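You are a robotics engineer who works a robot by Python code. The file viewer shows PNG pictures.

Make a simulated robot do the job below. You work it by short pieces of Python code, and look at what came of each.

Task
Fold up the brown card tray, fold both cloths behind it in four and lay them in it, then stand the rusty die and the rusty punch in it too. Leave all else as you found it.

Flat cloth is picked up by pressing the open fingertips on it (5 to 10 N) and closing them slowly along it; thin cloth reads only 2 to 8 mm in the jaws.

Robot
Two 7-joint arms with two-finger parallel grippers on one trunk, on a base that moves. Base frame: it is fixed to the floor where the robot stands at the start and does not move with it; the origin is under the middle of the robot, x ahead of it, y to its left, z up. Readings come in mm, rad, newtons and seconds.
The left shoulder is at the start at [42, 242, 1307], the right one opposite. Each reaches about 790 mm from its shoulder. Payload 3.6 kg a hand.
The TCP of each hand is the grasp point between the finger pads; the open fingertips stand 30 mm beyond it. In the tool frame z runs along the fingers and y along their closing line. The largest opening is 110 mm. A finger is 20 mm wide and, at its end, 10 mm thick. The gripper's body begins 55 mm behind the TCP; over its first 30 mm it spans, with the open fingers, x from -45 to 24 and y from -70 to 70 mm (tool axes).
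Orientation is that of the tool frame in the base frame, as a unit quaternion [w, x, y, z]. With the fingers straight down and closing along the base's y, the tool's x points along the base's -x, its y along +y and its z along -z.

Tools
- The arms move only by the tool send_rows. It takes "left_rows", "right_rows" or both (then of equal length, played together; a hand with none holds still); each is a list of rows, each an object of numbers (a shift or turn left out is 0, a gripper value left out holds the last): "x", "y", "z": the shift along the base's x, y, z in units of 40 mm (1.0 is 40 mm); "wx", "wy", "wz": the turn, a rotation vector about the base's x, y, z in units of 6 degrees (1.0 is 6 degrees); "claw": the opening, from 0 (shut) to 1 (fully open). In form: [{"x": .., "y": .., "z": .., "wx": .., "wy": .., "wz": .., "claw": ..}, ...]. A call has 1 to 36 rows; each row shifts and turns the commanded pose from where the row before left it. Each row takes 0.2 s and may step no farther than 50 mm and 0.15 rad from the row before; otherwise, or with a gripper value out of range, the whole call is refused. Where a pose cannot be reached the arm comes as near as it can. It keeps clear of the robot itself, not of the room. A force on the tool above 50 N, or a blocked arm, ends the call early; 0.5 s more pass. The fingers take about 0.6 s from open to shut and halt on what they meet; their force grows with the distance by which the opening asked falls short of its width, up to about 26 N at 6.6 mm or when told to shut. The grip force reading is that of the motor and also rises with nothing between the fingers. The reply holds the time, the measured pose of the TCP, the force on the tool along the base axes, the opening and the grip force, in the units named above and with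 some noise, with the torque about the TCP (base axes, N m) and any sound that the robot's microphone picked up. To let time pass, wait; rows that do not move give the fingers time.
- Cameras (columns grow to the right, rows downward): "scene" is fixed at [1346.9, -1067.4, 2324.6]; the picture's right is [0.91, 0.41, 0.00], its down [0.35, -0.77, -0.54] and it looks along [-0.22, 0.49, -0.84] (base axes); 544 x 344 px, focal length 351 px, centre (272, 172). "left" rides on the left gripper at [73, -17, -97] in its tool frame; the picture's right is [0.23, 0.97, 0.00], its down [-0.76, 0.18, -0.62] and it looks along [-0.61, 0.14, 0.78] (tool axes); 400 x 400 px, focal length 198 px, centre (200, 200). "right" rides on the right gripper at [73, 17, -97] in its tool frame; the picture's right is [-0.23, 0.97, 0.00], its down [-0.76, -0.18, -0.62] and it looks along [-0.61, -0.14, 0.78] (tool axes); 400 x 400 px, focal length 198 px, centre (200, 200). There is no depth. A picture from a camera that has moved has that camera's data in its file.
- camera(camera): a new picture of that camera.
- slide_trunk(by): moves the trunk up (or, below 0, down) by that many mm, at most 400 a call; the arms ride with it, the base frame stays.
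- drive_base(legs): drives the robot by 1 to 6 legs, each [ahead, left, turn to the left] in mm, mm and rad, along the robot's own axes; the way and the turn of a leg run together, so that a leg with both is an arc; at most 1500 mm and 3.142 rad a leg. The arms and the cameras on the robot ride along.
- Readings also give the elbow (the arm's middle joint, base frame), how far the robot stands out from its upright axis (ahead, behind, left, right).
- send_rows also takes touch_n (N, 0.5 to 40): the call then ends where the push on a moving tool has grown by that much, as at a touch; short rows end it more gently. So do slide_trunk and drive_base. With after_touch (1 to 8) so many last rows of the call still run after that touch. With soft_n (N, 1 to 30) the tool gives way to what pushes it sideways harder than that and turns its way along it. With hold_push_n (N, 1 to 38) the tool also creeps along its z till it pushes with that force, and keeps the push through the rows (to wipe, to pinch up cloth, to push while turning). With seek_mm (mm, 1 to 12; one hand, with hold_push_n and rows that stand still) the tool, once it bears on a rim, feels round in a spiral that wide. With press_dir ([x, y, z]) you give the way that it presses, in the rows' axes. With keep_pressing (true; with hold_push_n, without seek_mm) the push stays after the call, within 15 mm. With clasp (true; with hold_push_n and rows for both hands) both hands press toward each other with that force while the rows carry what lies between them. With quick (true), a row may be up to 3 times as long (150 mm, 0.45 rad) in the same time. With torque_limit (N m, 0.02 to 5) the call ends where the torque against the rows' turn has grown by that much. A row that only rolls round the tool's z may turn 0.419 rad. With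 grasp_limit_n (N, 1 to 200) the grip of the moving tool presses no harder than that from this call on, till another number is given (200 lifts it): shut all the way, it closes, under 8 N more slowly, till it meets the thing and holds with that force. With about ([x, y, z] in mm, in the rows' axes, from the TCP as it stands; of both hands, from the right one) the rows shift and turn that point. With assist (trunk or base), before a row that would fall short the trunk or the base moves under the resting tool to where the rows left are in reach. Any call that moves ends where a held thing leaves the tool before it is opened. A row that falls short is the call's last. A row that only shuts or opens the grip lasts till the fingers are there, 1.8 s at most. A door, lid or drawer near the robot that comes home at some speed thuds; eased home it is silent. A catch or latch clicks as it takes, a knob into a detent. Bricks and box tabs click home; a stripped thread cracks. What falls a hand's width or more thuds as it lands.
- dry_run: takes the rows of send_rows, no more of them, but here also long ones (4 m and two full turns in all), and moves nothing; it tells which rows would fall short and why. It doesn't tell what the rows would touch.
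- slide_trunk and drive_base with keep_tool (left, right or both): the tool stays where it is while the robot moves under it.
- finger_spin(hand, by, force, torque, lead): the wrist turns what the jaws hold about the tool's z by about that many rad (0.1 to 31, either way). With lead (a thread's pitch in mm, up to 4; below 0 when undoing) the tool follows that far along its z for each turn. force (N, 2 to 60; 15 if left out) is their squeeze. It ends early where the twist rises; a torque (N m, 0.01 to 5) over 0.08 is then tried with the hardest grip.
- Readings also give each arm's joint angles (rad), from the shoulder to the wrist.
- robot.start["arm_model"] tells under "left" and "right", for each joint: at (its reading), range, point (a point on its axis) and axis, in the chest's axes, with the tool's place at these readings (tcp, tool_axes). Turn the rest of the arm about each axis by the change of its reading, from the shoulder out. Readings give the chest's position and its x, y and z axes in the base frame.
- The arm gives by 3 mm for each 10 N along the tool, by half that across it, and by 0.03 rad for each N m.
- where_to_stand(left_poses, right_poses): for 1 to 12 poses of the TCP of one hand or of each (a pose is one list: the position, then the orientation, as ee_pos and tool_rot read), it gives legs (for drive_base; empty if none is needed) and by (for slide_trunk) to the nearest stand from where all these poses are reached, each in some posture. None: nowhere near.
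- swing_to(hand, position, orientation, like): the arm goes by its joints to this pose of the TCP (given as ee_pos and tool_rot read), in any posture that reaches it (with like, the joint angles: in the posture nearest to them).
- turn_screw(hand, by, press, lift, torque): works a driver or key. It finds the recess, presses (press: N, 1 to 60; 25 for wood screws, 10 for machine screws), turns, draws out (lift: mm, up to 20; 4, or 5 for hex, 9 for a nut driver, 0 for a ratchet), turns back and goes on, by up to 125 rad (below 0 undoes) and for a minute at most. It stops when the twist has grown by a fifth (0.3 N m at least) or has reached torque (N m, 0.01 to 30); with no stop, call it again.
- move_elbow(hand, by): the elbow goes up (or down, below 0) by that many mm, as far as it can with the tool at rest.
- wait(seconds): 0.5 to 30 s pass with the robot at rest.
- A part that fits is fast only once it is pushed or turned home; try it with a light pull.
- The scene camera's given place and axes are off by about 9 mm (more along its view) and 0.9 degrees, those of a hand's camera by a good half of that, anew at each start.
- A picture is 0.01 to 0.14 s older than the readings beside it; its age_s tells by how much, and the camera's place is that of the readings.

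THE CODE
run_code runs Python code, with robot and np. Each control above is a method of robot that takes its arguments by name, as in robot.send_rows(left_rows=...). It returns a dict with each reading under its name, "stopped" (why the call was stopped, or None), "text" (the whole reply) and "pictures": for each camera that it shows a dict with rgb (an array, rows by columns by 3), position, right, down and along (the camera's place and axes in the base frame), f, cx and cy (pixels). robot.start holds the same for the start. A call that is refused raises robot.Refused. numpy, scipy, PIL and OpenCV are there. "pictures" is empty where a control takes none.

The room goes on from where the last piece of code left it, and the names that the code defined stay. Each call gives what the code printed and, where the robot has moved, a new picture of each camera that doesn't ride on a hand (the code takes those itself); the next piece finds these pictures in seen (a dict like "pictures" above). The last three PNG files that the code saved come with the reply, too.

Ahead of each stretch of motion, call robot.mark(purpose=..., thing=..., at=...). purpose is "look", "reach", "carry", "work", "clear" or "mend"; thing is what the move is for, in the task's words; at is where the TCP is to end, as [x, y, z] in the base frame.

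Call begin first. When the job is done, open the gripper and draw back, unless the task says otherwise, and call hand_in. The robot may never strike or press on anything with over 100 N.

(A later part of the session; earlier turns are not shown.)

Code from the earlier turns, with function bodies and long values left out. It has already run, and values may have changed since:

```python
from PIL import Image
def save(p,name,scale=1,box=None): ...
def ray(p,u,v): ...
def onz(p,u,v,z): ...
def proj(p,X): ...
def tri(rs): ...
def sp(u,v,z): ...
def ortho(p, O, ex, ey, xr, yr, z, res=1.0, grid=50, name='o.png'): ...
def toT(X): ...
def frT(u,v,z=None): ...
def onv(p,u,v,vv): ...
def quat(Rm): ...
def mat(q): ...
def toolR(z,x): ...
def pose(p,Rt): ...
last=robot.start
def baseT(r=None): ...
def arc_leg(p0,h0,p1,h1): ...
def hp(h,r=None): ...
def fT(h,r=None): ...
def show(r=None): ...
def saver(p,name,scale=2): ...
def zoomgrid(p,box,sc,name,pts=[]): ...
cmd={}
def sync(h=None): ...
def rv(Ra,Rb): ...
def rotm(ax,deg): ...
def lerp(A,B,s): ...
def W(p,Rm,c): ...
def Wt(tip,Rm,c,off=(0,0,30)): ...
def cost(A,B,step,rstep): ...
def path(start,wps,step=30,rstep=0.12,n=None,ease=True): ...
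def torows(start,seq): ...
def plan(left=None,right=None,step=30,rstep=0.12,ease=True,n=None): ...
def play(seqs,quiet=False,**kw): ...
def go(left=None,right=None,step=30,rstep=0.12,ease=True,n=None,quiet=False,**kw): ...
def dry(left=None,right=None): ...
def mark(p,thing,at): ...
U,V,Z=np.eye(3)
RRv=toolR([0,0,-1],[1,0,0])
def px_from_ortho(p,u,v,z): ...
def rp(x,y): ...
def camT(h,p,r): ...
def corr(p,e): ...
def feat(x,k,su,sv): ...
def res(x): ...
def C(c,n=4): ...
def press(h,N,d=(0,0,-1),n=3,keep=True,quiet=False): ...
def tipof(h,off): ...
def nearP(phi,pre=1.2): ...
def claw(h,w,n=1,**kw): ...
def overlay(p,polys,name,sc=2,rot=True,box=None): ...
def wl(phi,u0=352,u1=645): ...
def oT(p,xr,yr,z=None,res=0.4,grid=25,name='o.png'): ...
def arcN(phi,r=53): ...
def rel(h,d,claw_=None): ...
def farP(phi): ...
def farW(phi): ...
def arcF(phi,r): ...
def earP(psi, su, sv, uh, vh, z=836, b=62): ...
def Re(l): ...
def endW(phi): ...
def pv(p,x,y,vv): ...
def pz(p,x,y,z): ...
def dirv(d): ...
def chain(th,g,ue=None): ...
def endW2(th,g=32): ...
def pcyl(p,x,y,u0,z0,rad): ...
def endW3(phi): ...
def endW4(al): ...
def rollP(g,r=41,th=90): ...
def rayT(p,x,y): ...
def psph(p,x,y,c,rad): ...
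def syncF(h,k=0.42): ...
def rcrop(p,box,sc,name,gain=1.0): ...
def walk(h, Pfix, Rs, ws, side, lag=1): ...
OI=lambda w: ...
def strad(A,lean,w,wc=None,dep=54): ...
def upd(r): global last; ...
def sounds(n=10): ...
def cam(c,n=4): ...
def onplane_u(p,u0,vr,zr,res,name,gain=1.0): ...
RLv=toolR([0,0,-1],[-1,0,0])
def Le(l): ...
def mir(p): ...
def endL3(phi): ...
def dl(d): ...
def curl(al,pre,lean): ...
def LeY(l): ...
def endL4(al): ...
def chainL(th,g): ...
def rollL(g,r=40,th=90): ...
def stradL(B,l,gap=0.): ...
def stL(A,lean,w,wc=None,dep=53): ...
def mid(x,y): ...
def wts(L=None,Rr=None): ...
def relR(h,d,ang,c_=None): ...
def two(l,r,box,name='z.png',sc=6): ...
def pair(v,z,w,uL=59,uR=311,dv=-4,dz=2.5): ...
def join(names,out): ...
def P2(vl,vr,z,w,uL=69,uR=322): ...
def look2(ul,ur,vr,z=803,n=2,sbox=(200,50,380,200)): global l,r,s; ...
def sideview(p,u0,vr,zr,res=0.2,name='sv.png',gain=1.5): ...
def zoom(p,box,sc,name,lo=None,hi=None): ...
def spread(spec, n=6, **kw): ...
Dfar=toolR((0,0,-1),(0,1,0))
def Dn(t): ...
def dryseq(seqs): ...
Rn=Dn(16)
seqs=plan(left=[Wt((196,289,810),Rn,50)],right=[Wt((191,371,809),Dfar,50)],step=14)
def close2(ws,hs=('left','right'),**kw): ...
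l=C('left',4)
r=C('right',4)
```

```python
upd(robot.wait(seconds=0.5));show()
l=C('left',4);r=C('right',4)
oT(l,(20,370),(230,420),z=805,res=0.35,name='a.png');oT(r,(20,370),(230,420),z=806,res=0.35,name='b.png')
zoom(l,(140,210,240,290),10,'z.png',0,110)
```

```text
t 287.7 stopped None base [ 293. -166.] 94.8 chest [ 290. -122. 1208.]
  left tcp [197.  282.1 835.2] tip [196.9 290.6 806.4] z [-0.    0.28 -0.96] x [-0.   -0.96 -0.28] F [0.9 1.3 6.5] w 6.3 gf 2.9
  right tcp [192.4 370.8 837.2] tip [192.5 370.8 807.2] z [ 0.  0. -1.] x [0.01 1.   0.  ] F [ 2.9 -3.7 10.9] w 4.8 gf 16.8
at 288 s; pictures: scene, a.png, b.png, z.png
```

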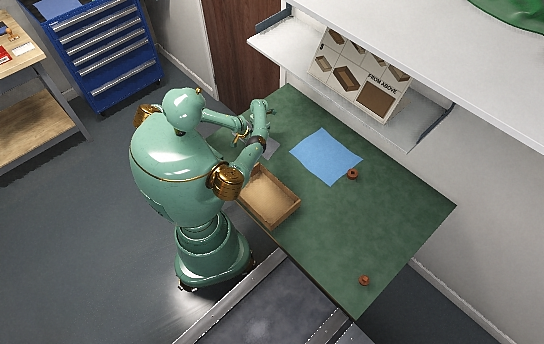

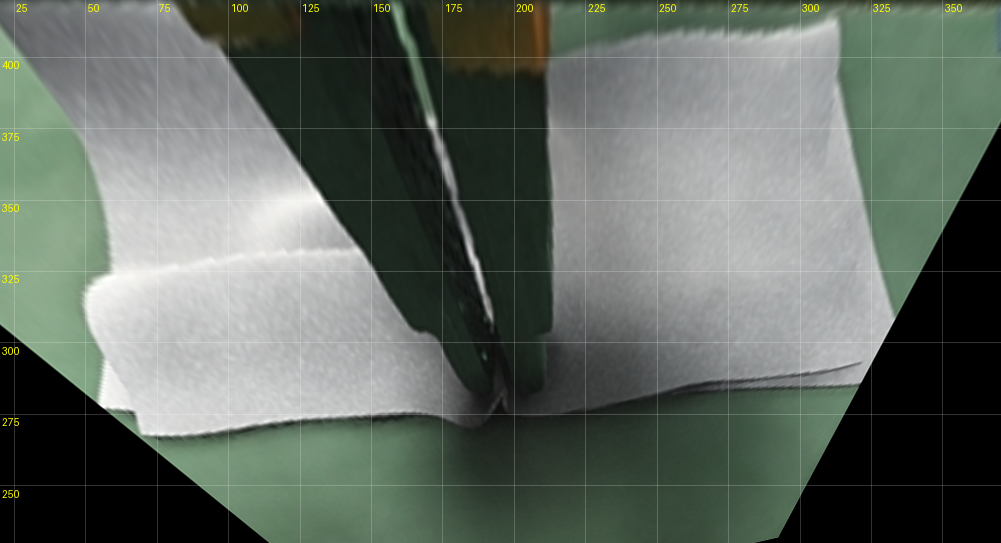

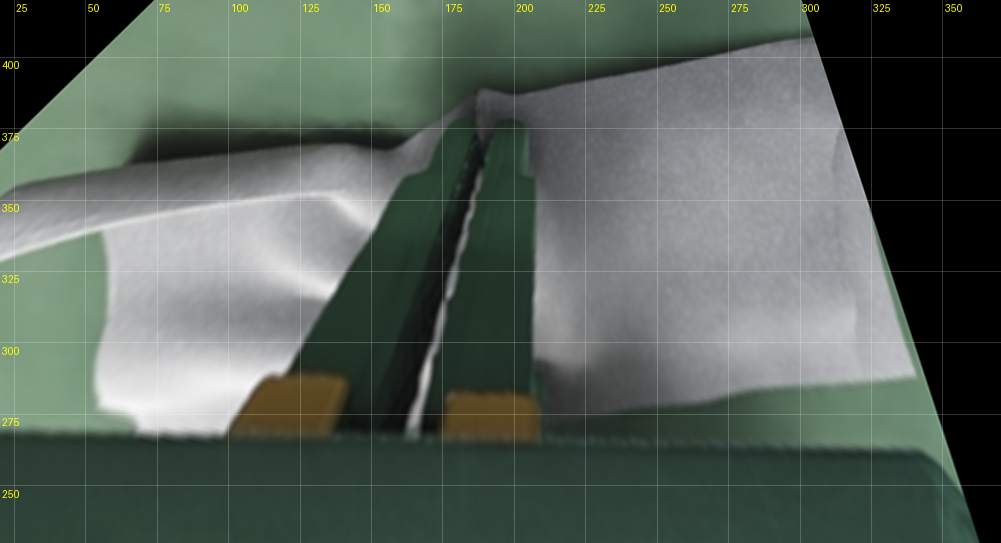

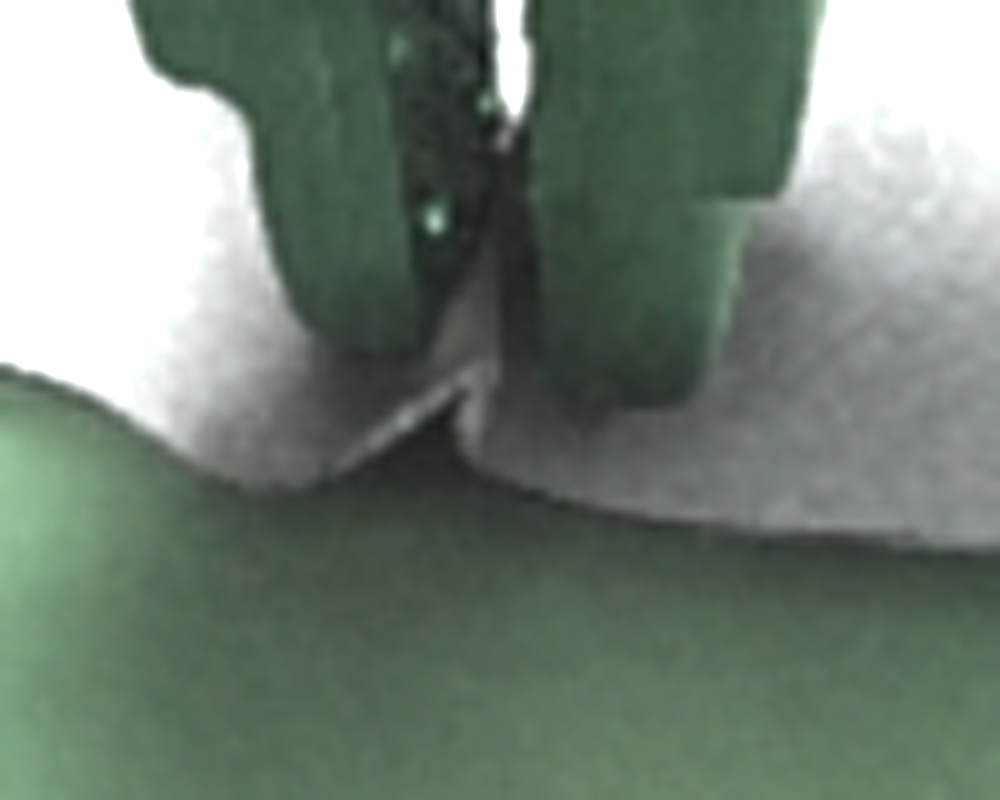

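```python
mark('mend','grey cloth',(197,290,852))
upd(robot.send_rows(left_rows=[dict(claw=0.0)]*2,right_rows=[dict(claw=0.0)]*2));show()
seqs=plan(left=[Wt((197,291,812),Rn,0),Wt((197,296,824),Dn(19),0)],step=8)
if dryseq(seqs):
    play(seqs)
l=C('left',4);r=C('right',4)
oT(l,(20,370),(230,420),z=803,res=0.35,name='a.png')
zoom(l,(100,180,290,320),6,'z.png',0,140)
```

```text
t 288.2 stopped None base [ 293. -166.] 94.8 chest [ 290. -122. 1208.]
  left tcp [197.  282.1 835.2] tip [196.9 290.6 806.4] z [-0.    0.28 -0.96] x [-0.   -0.96 -0.28] F [0.8 1.2 6.3] w 6.3 gf 3.9
  right tcp [192.4 370.8 837.2] tip [192.5 370.8 807.2] z [ 0.  0. -1.] x [0.01 1.   0.  ] F [ 2.8 -3.5 10.9] w 4.8 gf 16.6
  > left joints allow a turn about the tool's z of: [2.967, -1.745]
  > right joints allow a turn about the tool's z of: [4.712, -1.222]
5 every row is in reach
t 290.1 stopped None base [ 293. -166.] 94.8 chest [ 290. -122. 1208.]
  left tcp [196.4 286.2 851.9] tip [196.5 296.  823.6] z [ 0.    0.33 -0.94] x [-0.   -0.94 -0.33] F [-0.6 -0.1 -0.4] w 2.5 gf 26.2
  right tcp [192.3 371.  837.2] tip [192.4 371.  807.2] z [ 0. -0. -1.] x [ 0.01  1.   -0.  ] F [ 2.8 -3.9 11.4] w 4.8 gf 17.1
  > left joints allow a turn about the tool's z of: [2.967, -1.745]
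   err left [-0.6 -0.1 -0.5] [ 0.1 -0.2 -0.2]
at 290 s; pictures: scene, a.png, z.png
```

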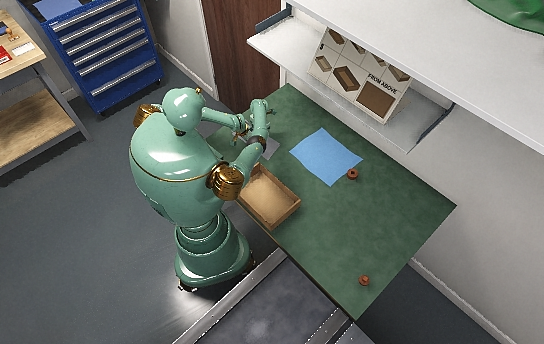

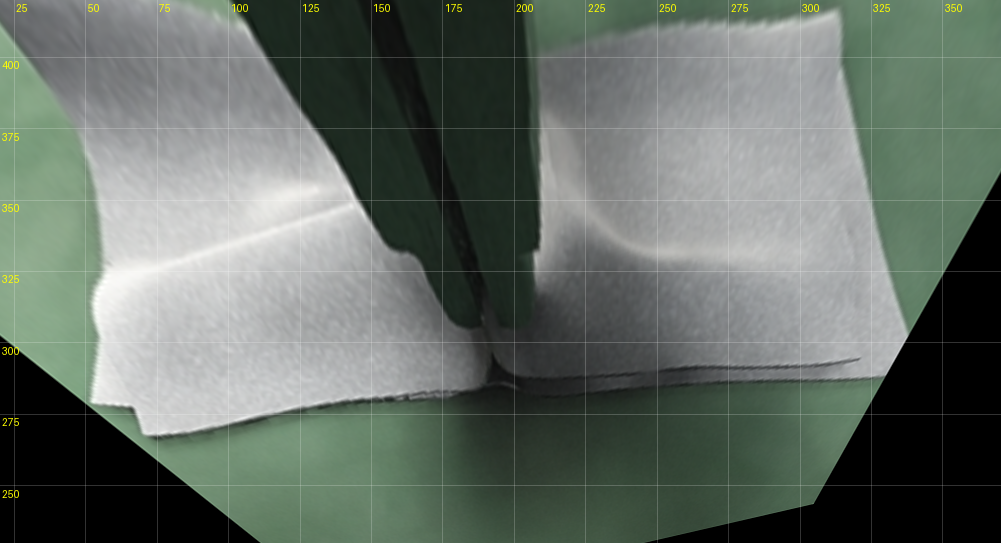

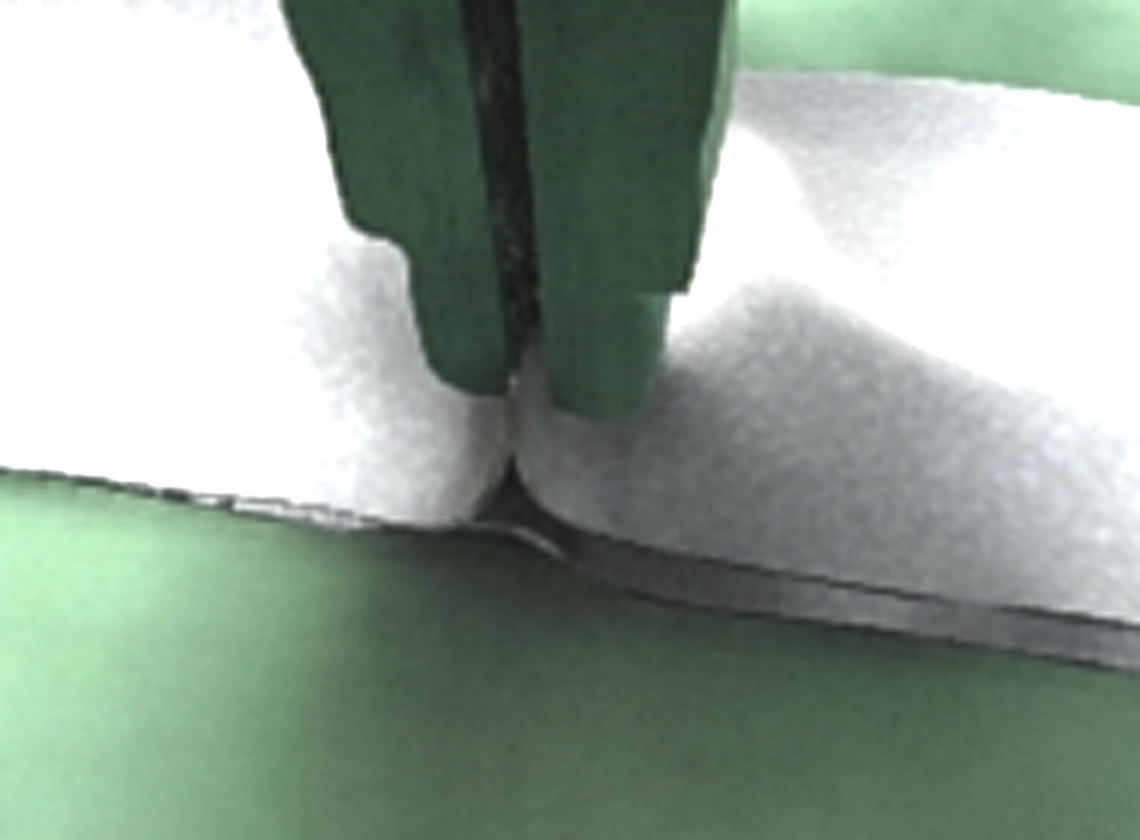

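```python
for t in (19,21,23,25):
    print(t,end=' ');ok=dryseq(plan(left=[Wt((196,303,808),Dn(t),0),Wt((196,303,803),Dn(t),55)],step=8))
```

```text
19 6 every row is in reach
21 6 every row is in reach
23 6 every row is in reach
25 6 every row is in reach
at 290 s; pictures: scene
```

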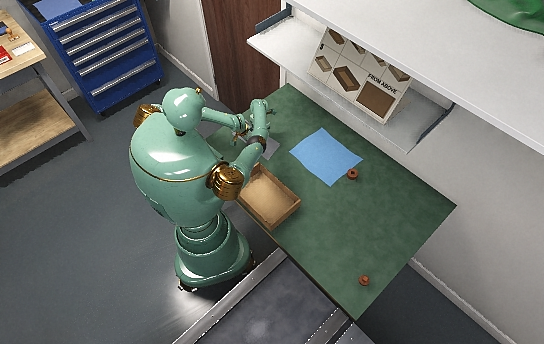

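```python
Rn=Dn(19)
mark('mend','grey cloth',(196,294,837))
go(left=[Wt((196,304,812),Rn,0)],step=8,quiet=True)
upd(robot.send_rows(left_rows=[dict(x=0)]*3,hold_push_n=6,press_dir=[0,0,-1]));show();syncF('left')
close2([14,22,30,38,46,50],hs=('left',))
l=C('left',4)
oT(l,(20,370),(230,420),z=803,res=0.35,name='a.png')
zoom(l,(100,180,290,320),6,'z.png',0,140)
```

```text
t 291.9 stopped None base [ 293. -166.] 94.8 chest [ 290. -122. 1208.]
  left tcp [195.4 294.1 836.2] tip [195.5 303.9 807.9] z [ 0.    0.33 -0.94] x [-0.   -0.94 -0.33] F [-0.3 -1.   6.5] w 2.5 gf 25.4
  right tcp [192.3 370.9 837.3] tip [192.5 370.9 807.3] z [ 0.  0. -1.] x [0.01 1.   0.  ] F [ 2.3 -2.4  9.9] w 4.8 gf 16.4
  > left joints allow a turn about the tool's z of: [2.967, -1.92]
t 317.9 stopped None base [ 293. -166.] 94.8 chest [ 290. -122. 1208.]
  left tcp [194.9 294.1 836.1] tip [194.9 304.  807.8] z [ 0.    0.33 -0.94] x [-0.   -0.94 -0.33] F [-0.5 -0.2  0.5] w 50.2 gf 0.1
  right tcp [192.3 371.  837.2] tip [192.4 371.  807.2] z [ 0. -0. -1.] x [ 0.01  1.   -0.  ] F [ 3.  -3.3 11.3] w 4.8 gf 16.6
  > left joints allow a turn about the tool's z of: [2.967, -1.92]
at 318 s; pictures: scene, a.png, z.png
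```

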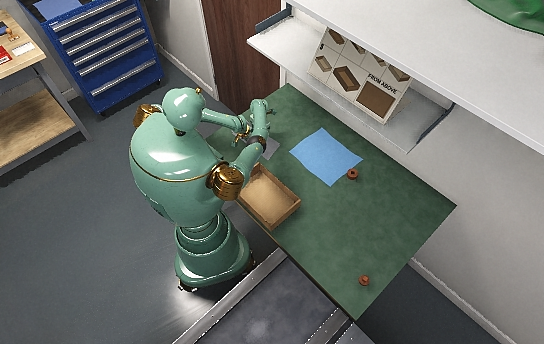

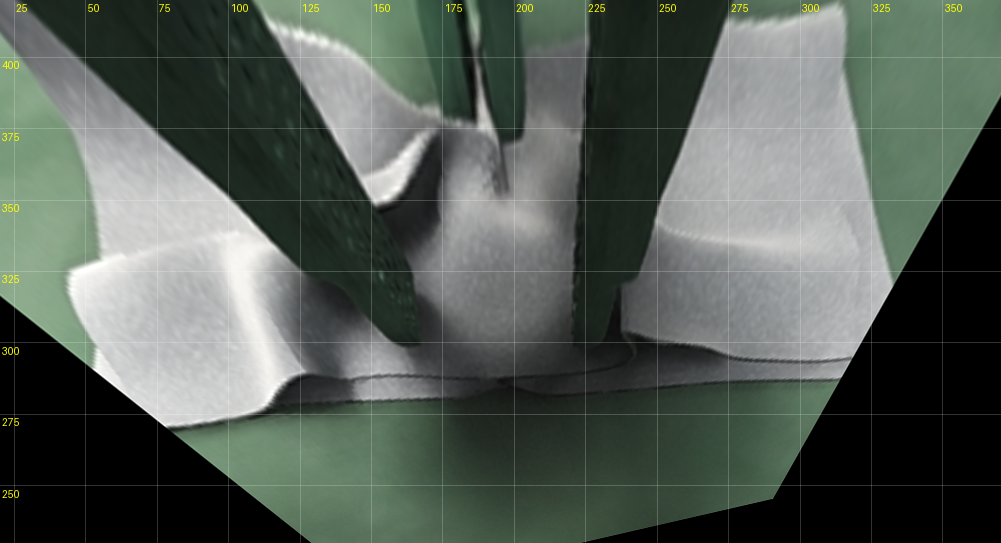

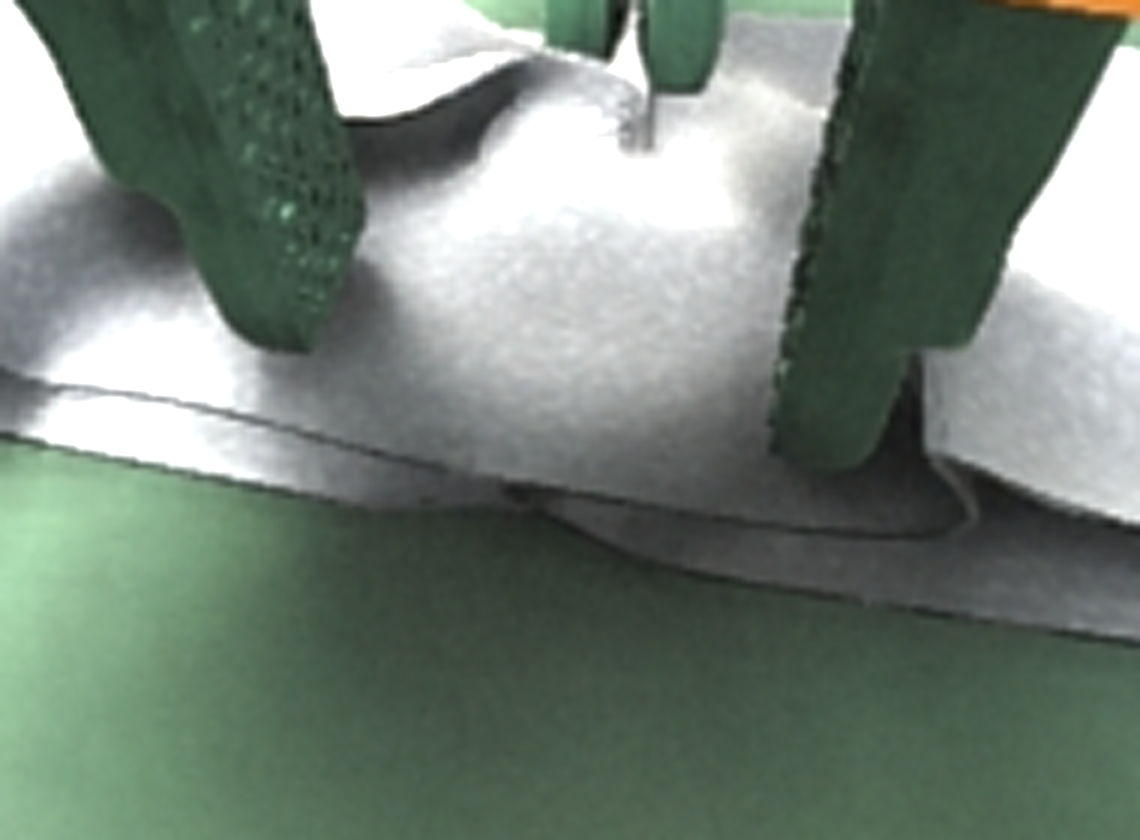

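```python
syncF('left')
upd(robot.send_rows(left_rows=[dict(x=0)]*4,hold_push_n=8,press_dir=[0,0,-1]));show();syncF('left')
def closeS(spec,n,tail=2):
    # slow closing in timed rows (a hair of shift keeps the rows from waiting on the fingers)
    seqs={}
    for h,w1 in spec.items():
        p,Rm,c=cmd[h];w0=last[h+'_gripper_width']
        ws=list(np.linspace(w0,w1,n+1)[1:])+[w1]*tail
        seqs[h]=[(p+np.array([0,0,-0.03*(i+1)]),Rm,float(w)) for i,w in enumerate(ws)]
    return play(seqs)
mark('mend','grey cloth',(195,294,835))
closeS({'left':0},10)
l=C('left',3)
oT(l,(20,370),(230,420),z=803,res=0.35,name='a.png')
zoom(l,(100,180,290,320),6,'z.png',0,140)
```

```text
t 318.9 stopped None base [ 293. -166.] 94.8 chest [ 290. -122. 1208.]
  left tcp [195.2 294.2 835.1] tip [195.2 304.1 806.8] z [-0.    0.33 -0.94] x [-0.   -0.94 -0.33] F [-2.1 -0.5  8.6] w 50.2 gf 0.1
  right tcp [192.3 370.9 837.2] tip [192.5 370.9 807.2] z [ 0.01  0.   -1.  ] x [0.01 1.   0.  ] F [ 3.2 -2.6 10.7] w 4.8 gf 16.2
  > left joints allow a turn about the tool's z of: [2.967, -1.92]
t 326.5 stopped None base [ 293. -166.] 94.8 chest [ 290. -122. 1208.]
  left tcp [195.9 294.9 835.2] tip [195.9 304.8 806.9] z [ 0.    0.33 -0.94] x [-0.01 -0.94 -0.33] F [-1.2 -1.   9.2] w 4.4 gf 6.1
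  right tcp [192.3 370.9 837.3] tip [192.5 370.9 807.3] z [ 0.  0. -1.] x [0.01 1.   0.  ] F [ 2.7 -2.6 10.4] w 4.8 gf 16.2
  > left joints allow a turn about the tool's z of: [2.967, -1.92]
   err left [-0.2  0.5  4.1] [ 0.   0.  -0.3]
at 327 s; pictures: scene, a.png, z.png
```

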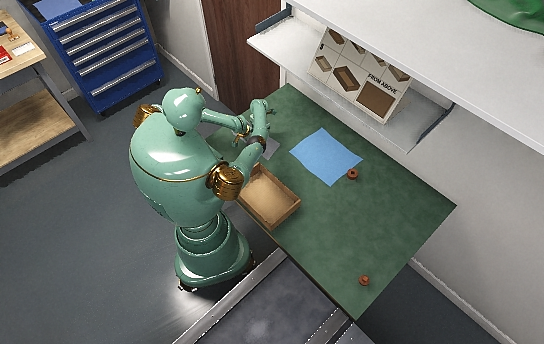

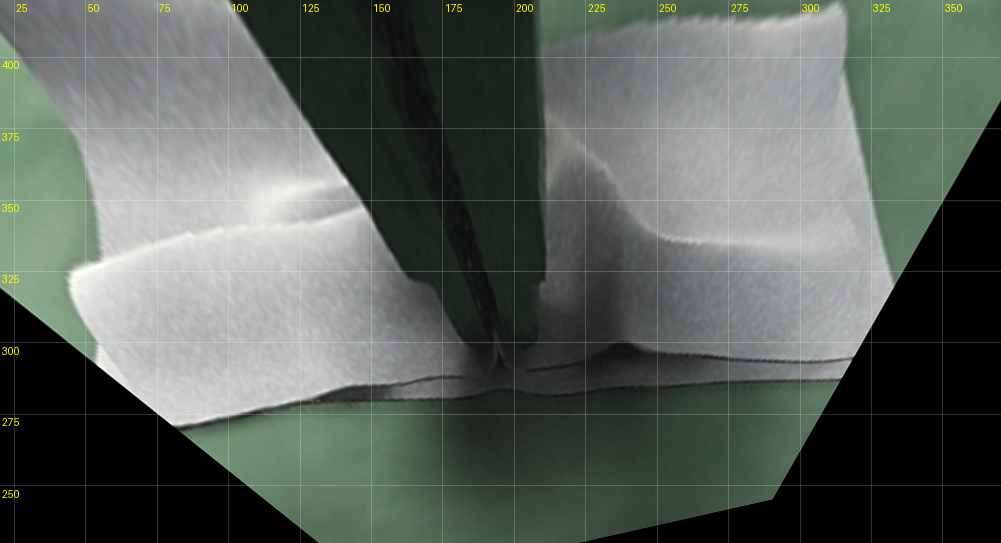

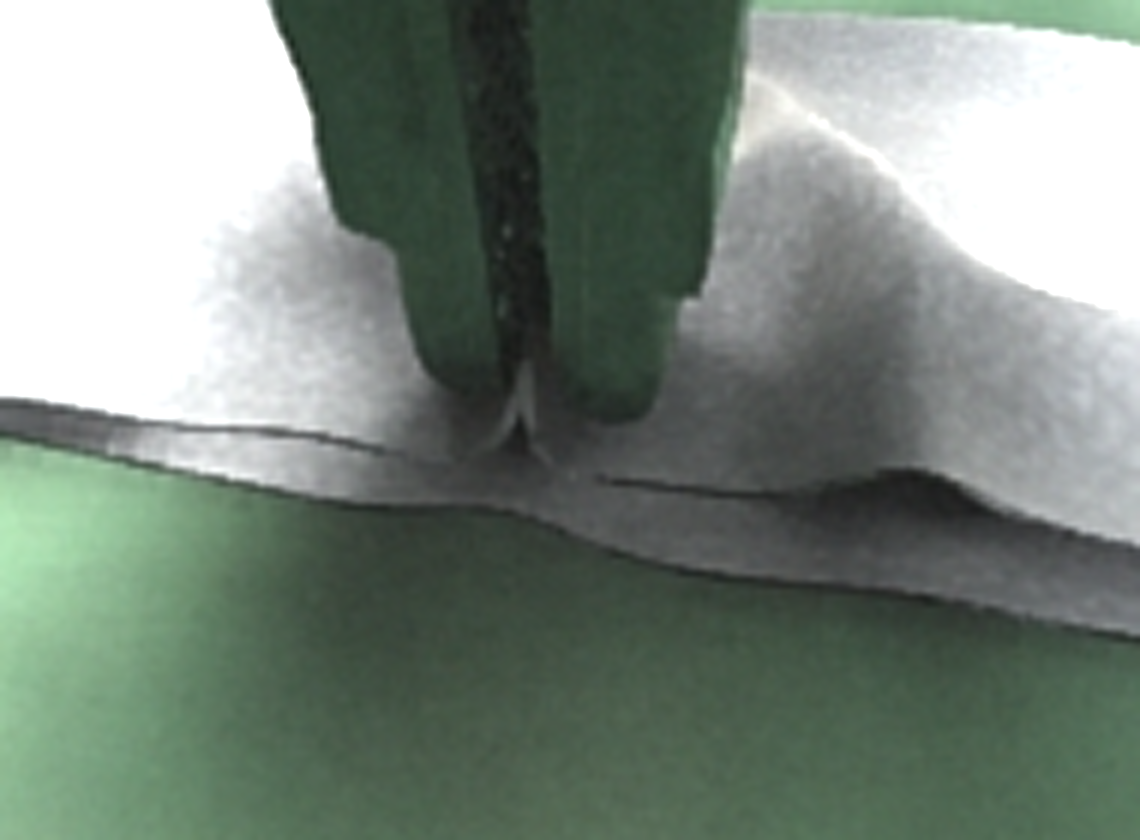

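```python
seqs=plan(left=[Wt((195,305,812),Rn,0),Wt((195,311,812),Dn(20),0),Wt((195,311,808),Dn(20),0)],step=8)
if dryseq(seqs):
    Rn=Dn(20)
    mark('mend','grey cloth',(195,301,836))
    play(seqs,quiet=True)
    rows=[dict(x=0)]*2+[dict(claw=float(w/110),z=-0.001) for w in (14,22,30,38,46,50,50)]
    upd(robot.send_rows(left_rows=rows,hold_push_n=5,press_dir=[0,0,-1]));show()
    cmd['left']=(cmd['left'][0],cmd['left'][1],50.);syncF('left')
    l=C('left',3)
    oT(l,(120,270),(250,350),z=803,res=0.15,grid=10,name='a.png')
    zoom(l,(100,180,290,320),6,'z.png',0,140)
```

```text
4 every row is in reach
t 330.8 stopped None base [ 293. -166.] 94.8 chest [ 290. -122. 1208.]
  left tcp [195.1 300.8 834.7] tip [195.2 311.  806.5] z [ 0.    0.34 -0.94] x [ 0.   -0.94 -0.34] F [ 0.8 -0.1  7. ] w 49.6 gf 0.1
  right tcp [192.3 370.9 837.3] tip [192.5 370.9 807.3] z [ 0.  0. -1.] x [0.01 1.   0.  ] F [ 2.3 -2.2  9.6] w 4.8 gf 16.4
  > left joints allow a turn about the tool's z of: [2.967, -1.92]
at 331 s; pictures: scene, a.png, z.png
```

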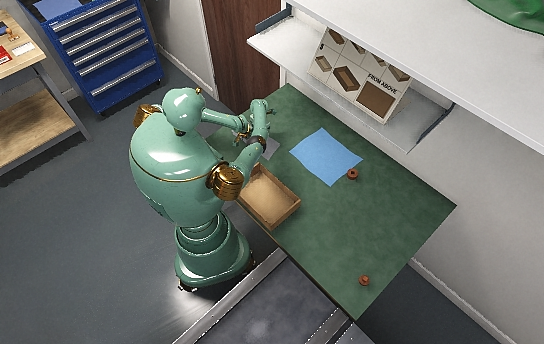

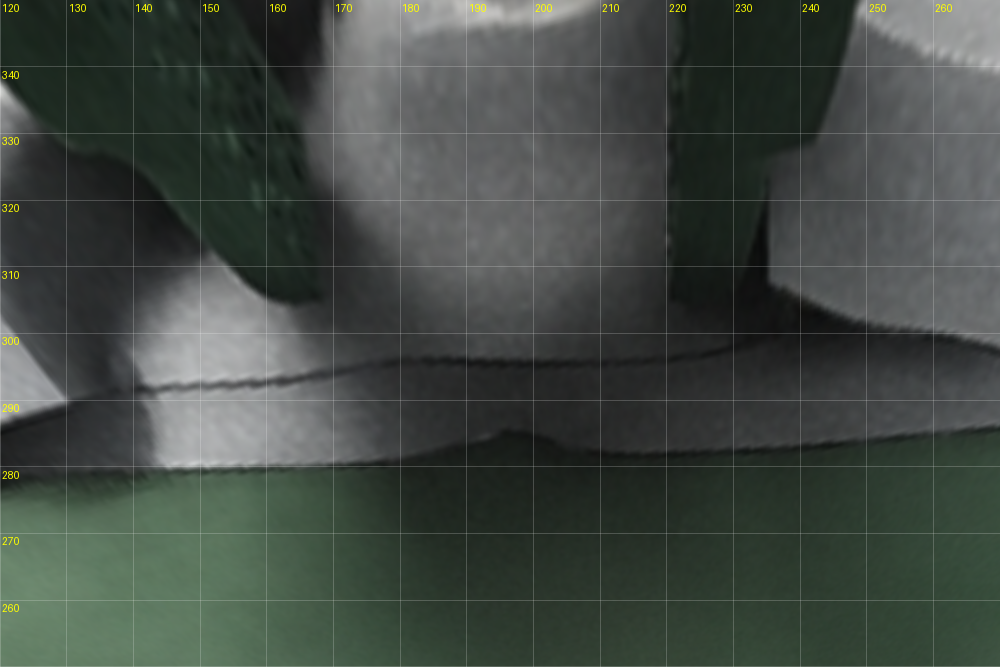

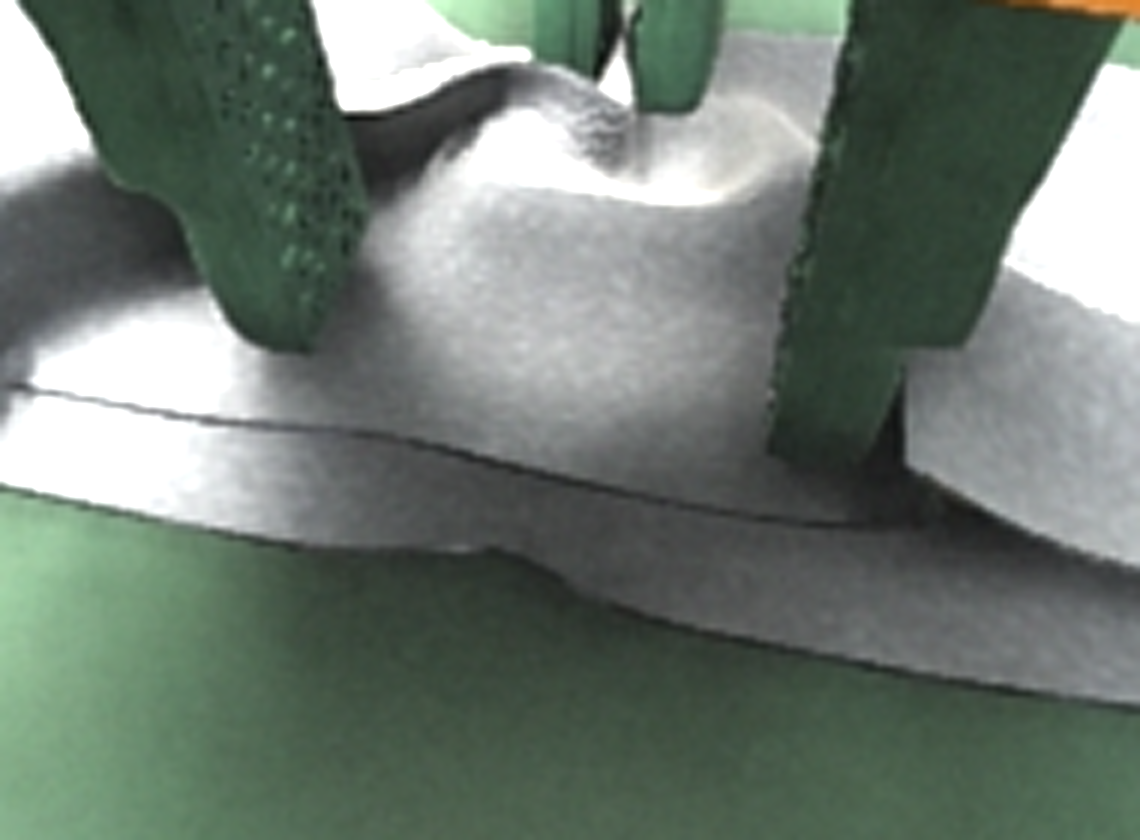

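```python
mark('mend','grey cloth',(195,284,834))
go(left=[Wt((195,310,812),Rn,50),Wt((195.5,294,812),Rn,50),Wt((195.5,293.5,807),Rn,50)],step=9,quiet=True)
upd(robot.send_rows(left_rows=[dict(x=0)]*3,hold_push_n=7,press_dir=[0,0,-1]));show();syncF('left')
l=C('left',2)
oT(l,(120,270),(250,350),z=803,res=0.15,grid=10,name='a.png')
closeS({'left':0},8,tail=1)
l=C('left',3)
oT(l,(20,370),(230,420),z=803,res=0.35,name='b.png')
zoom(l,(100,180,290,320),6,'z.png',0,140)
```

```text
t 333.2 stopped None base [ 293. -166.] 94.8 chest [ 290. -122. 1208.]
  left tcp [195.1 283.  833.8] tip [195.  293.4 805.6] z [-0.    0.35 -0.94] x [ 0.   -0.94 -0.35] F [-1.  -1.4  6.9] w 50.2 gf 0.1
  right tcp [192.2 370.9 837.2] tip [192.3 371.  807.2] z [ 0.  0. -1.] x [0.01 1.   0.  ] F [ 2.7 -2.7 11.3] w 4.8 gf 16.8
  > left joints allow a turn about the tool's z of: [5.061, -1.92]
t 341.3 stopped None base [ 293. -166.] 94.8 chest [ 290. -122. 1208.]
  left tcp [194.7 283.6 834. ] tip [194.8 293.9 805.8] z [ 0.    0.34 -0.94] x [-0.   -0.94 -0.34] F [-1.1 -0.7  8.7] w 6.1 gf 4.5
  right tcp [192.3 370.8 837.3] tip [192.4 370.9 807.3] z [ 0.  0. -1.] x [0.01 1.   0.  ] F [ 2.6 -2.5 10.5] w 4.8 gf 15.9
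  > left joints allow a turn about the tool's z of: [5.061, -1.92]
   err left [-0.8 -0.1  3.4] [-0.1 -0.1 -0.3]
at 341 s; pictures: scene, a.png, b.png, z.png
```

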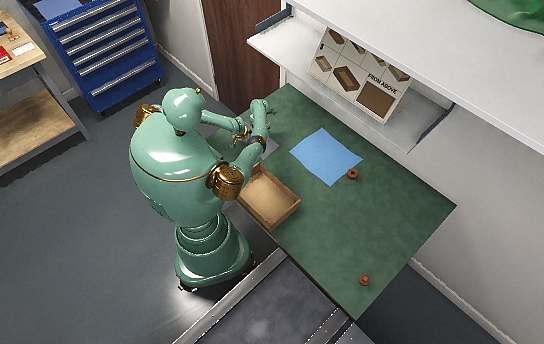

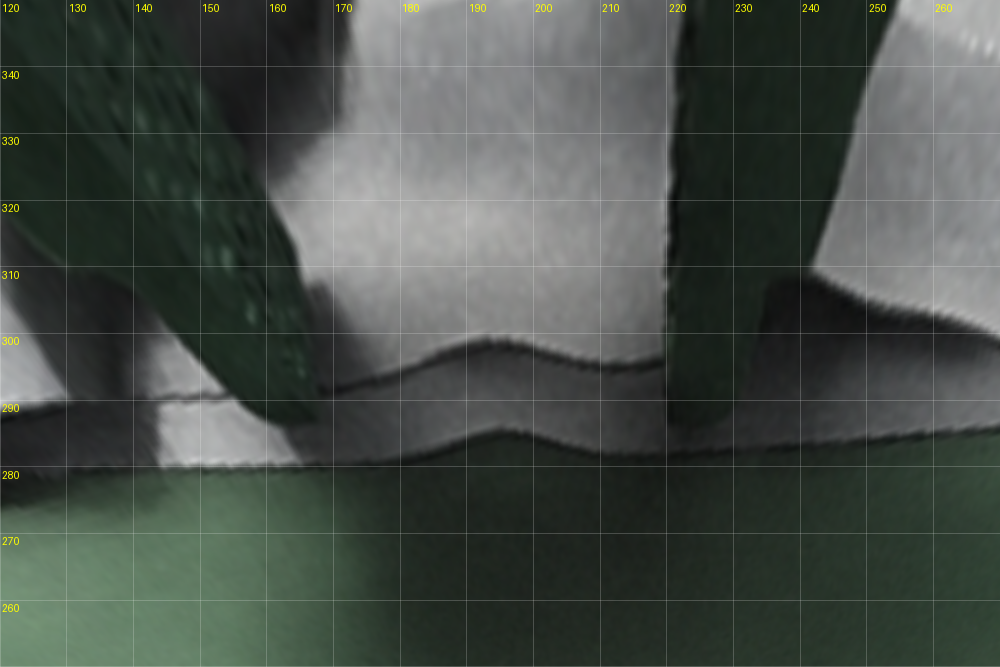

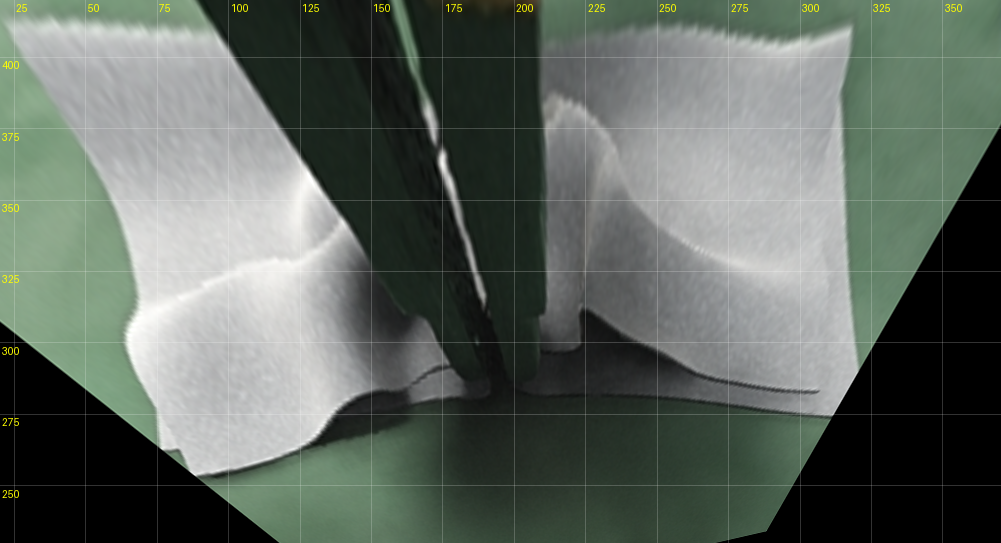

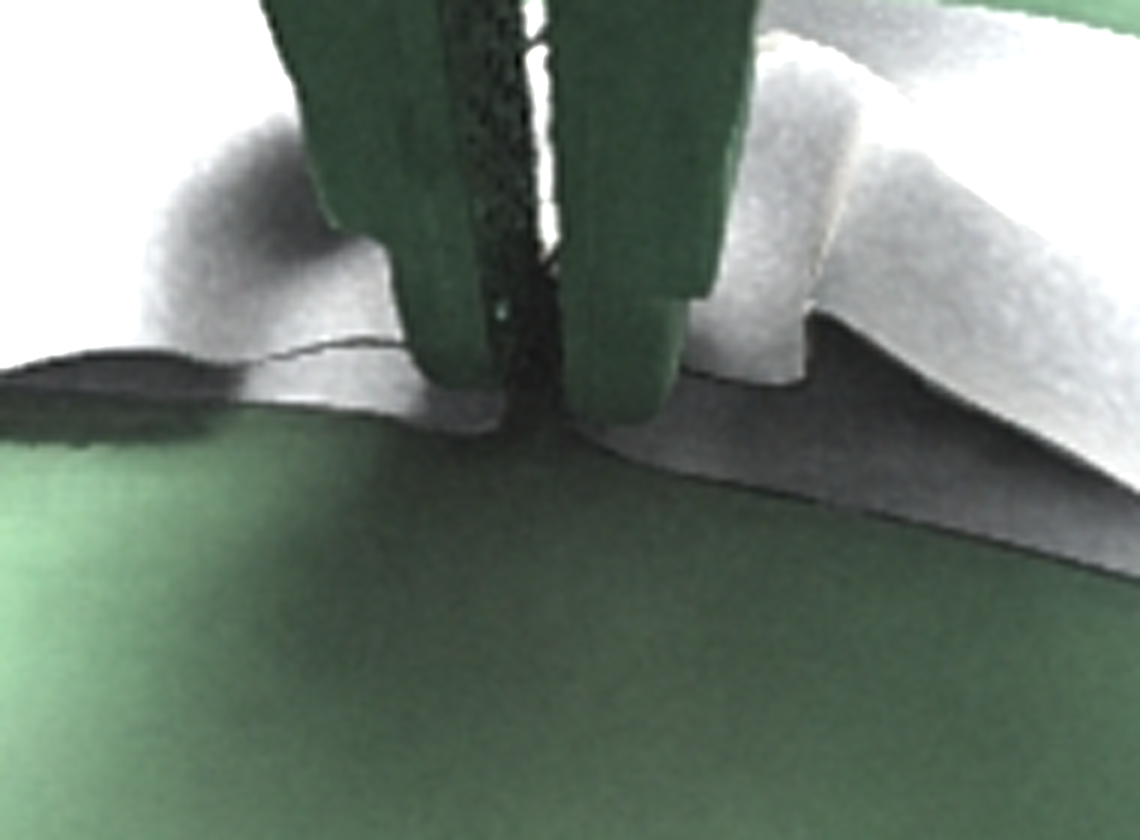

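```python
seqs=plan(left=[Wt((195,293.5,830),Rn,0),Wt((195,293,960),Rn,0)],right=[Wt((192,371,831),Dfar,0),Wt((192,371,961),Dfar,0)],step=18)
if dryseq(seqs):
    mark('work','grey cloth',(195,283,988))
    play(seqs)
    l=C('left',1);r=C('right',1);s=C('scene',3)
    saver(l,'l.png',1.5);saver(r,'r.png',1.5);join(['l.png','r.png'],'lr.png')
    save(s,'s.png',8,(210,85,320,195));Image.open('lr.png').save('lr.png')
```

```text
11 every row is in reach
t 344.1 stopped None base [ 293. -166.] 94.8 chest [ 290. -120. 1208.]
  left tcp [194.6 283.6 988.3] tip [194.6 293.7 960.1] z [ 0.    0.34 -0.94] x [-0.01 -0.94 -0.34] F [-0.3 -0.  -0.2] w 5.5 gf 4.1
  right tcp [192.3 371.5 991.1] tip [192.4 371.3 961.1] z [ 0.   -0.01 -1.  ] x [-0.    1.   -0.01] F [-0.1  0.5 -0.3] w 2.3 gf 25.4
  > left joints allow a turn about the tool's z of: [3.665, -0.873]
  > right joints allow a turn about the tool's z of: [4.712, -1.745]
   err left [-0.4  0.9  0.1] [-0.3  0.1 -0.4]
   err right [0.3 0.5 0.1] [-0.4 -0.2  0. ]
at 345 s; pictures: scene, r.png, s.png, lr.png
```

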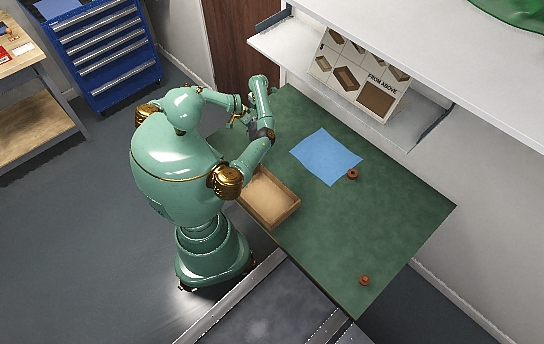

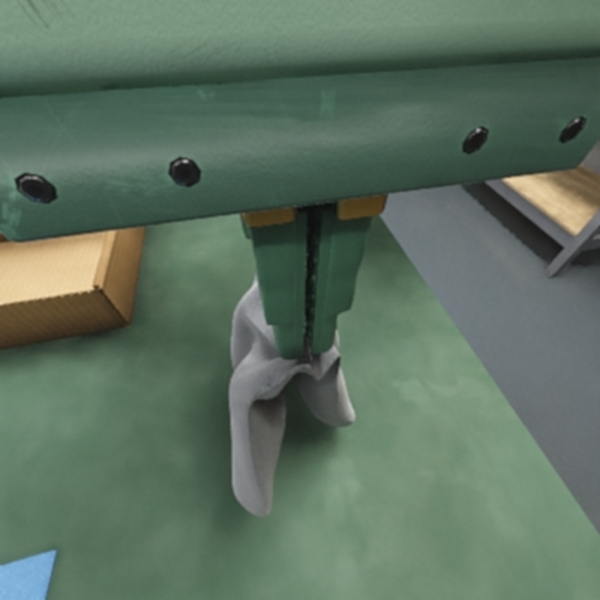

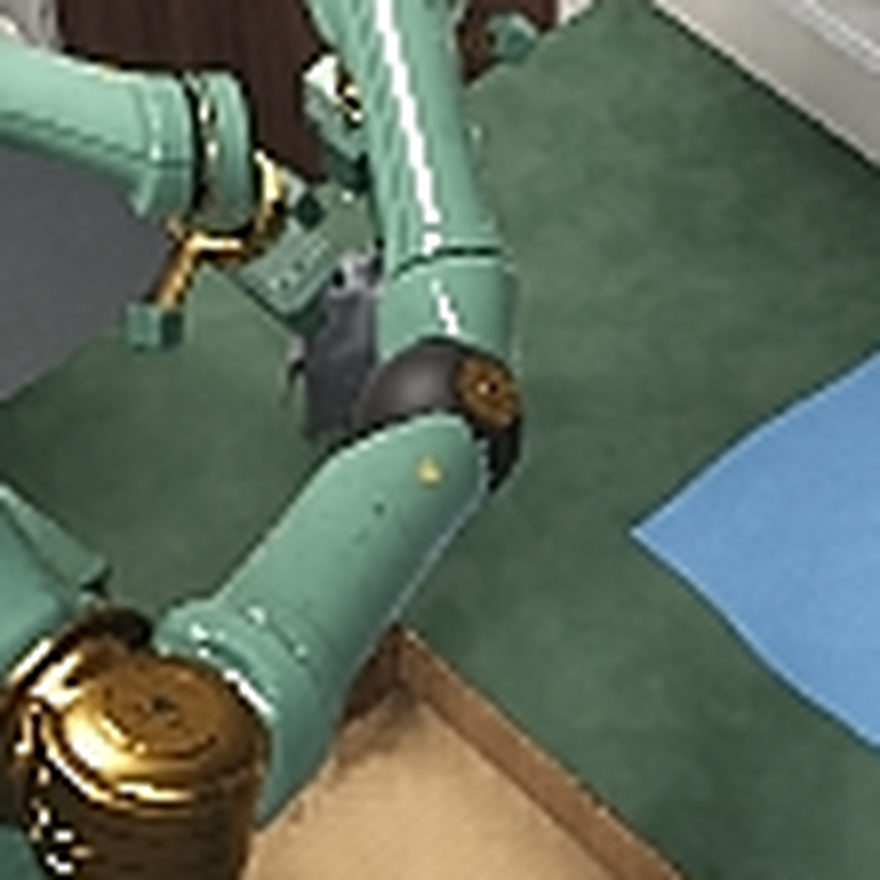

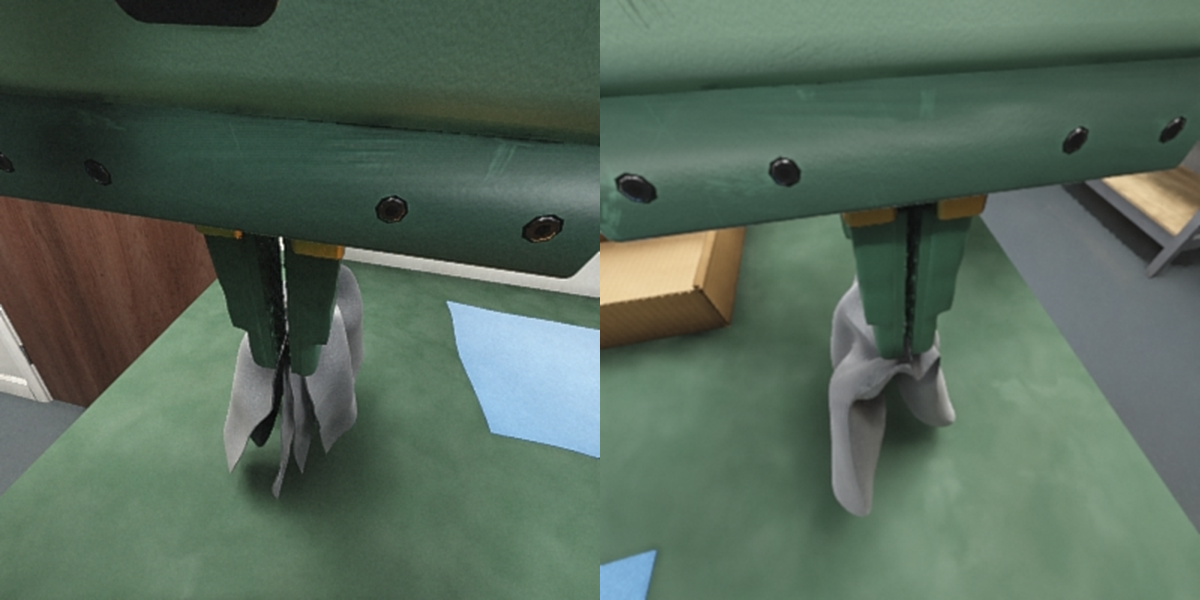

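```python
l=C('left',4);r=C('right',4)
zoom(l,(120,160,280,350),5,'a.png',0,190);zoom(r,(125,170,285,360),5,'b.png',0,190);join(['a.png','b.png'],'z.png')
upd(robot.wait(seconds=0.5)) if False else None
```

```text
at 346 s; pictures: a.png, b.png, z.png
```

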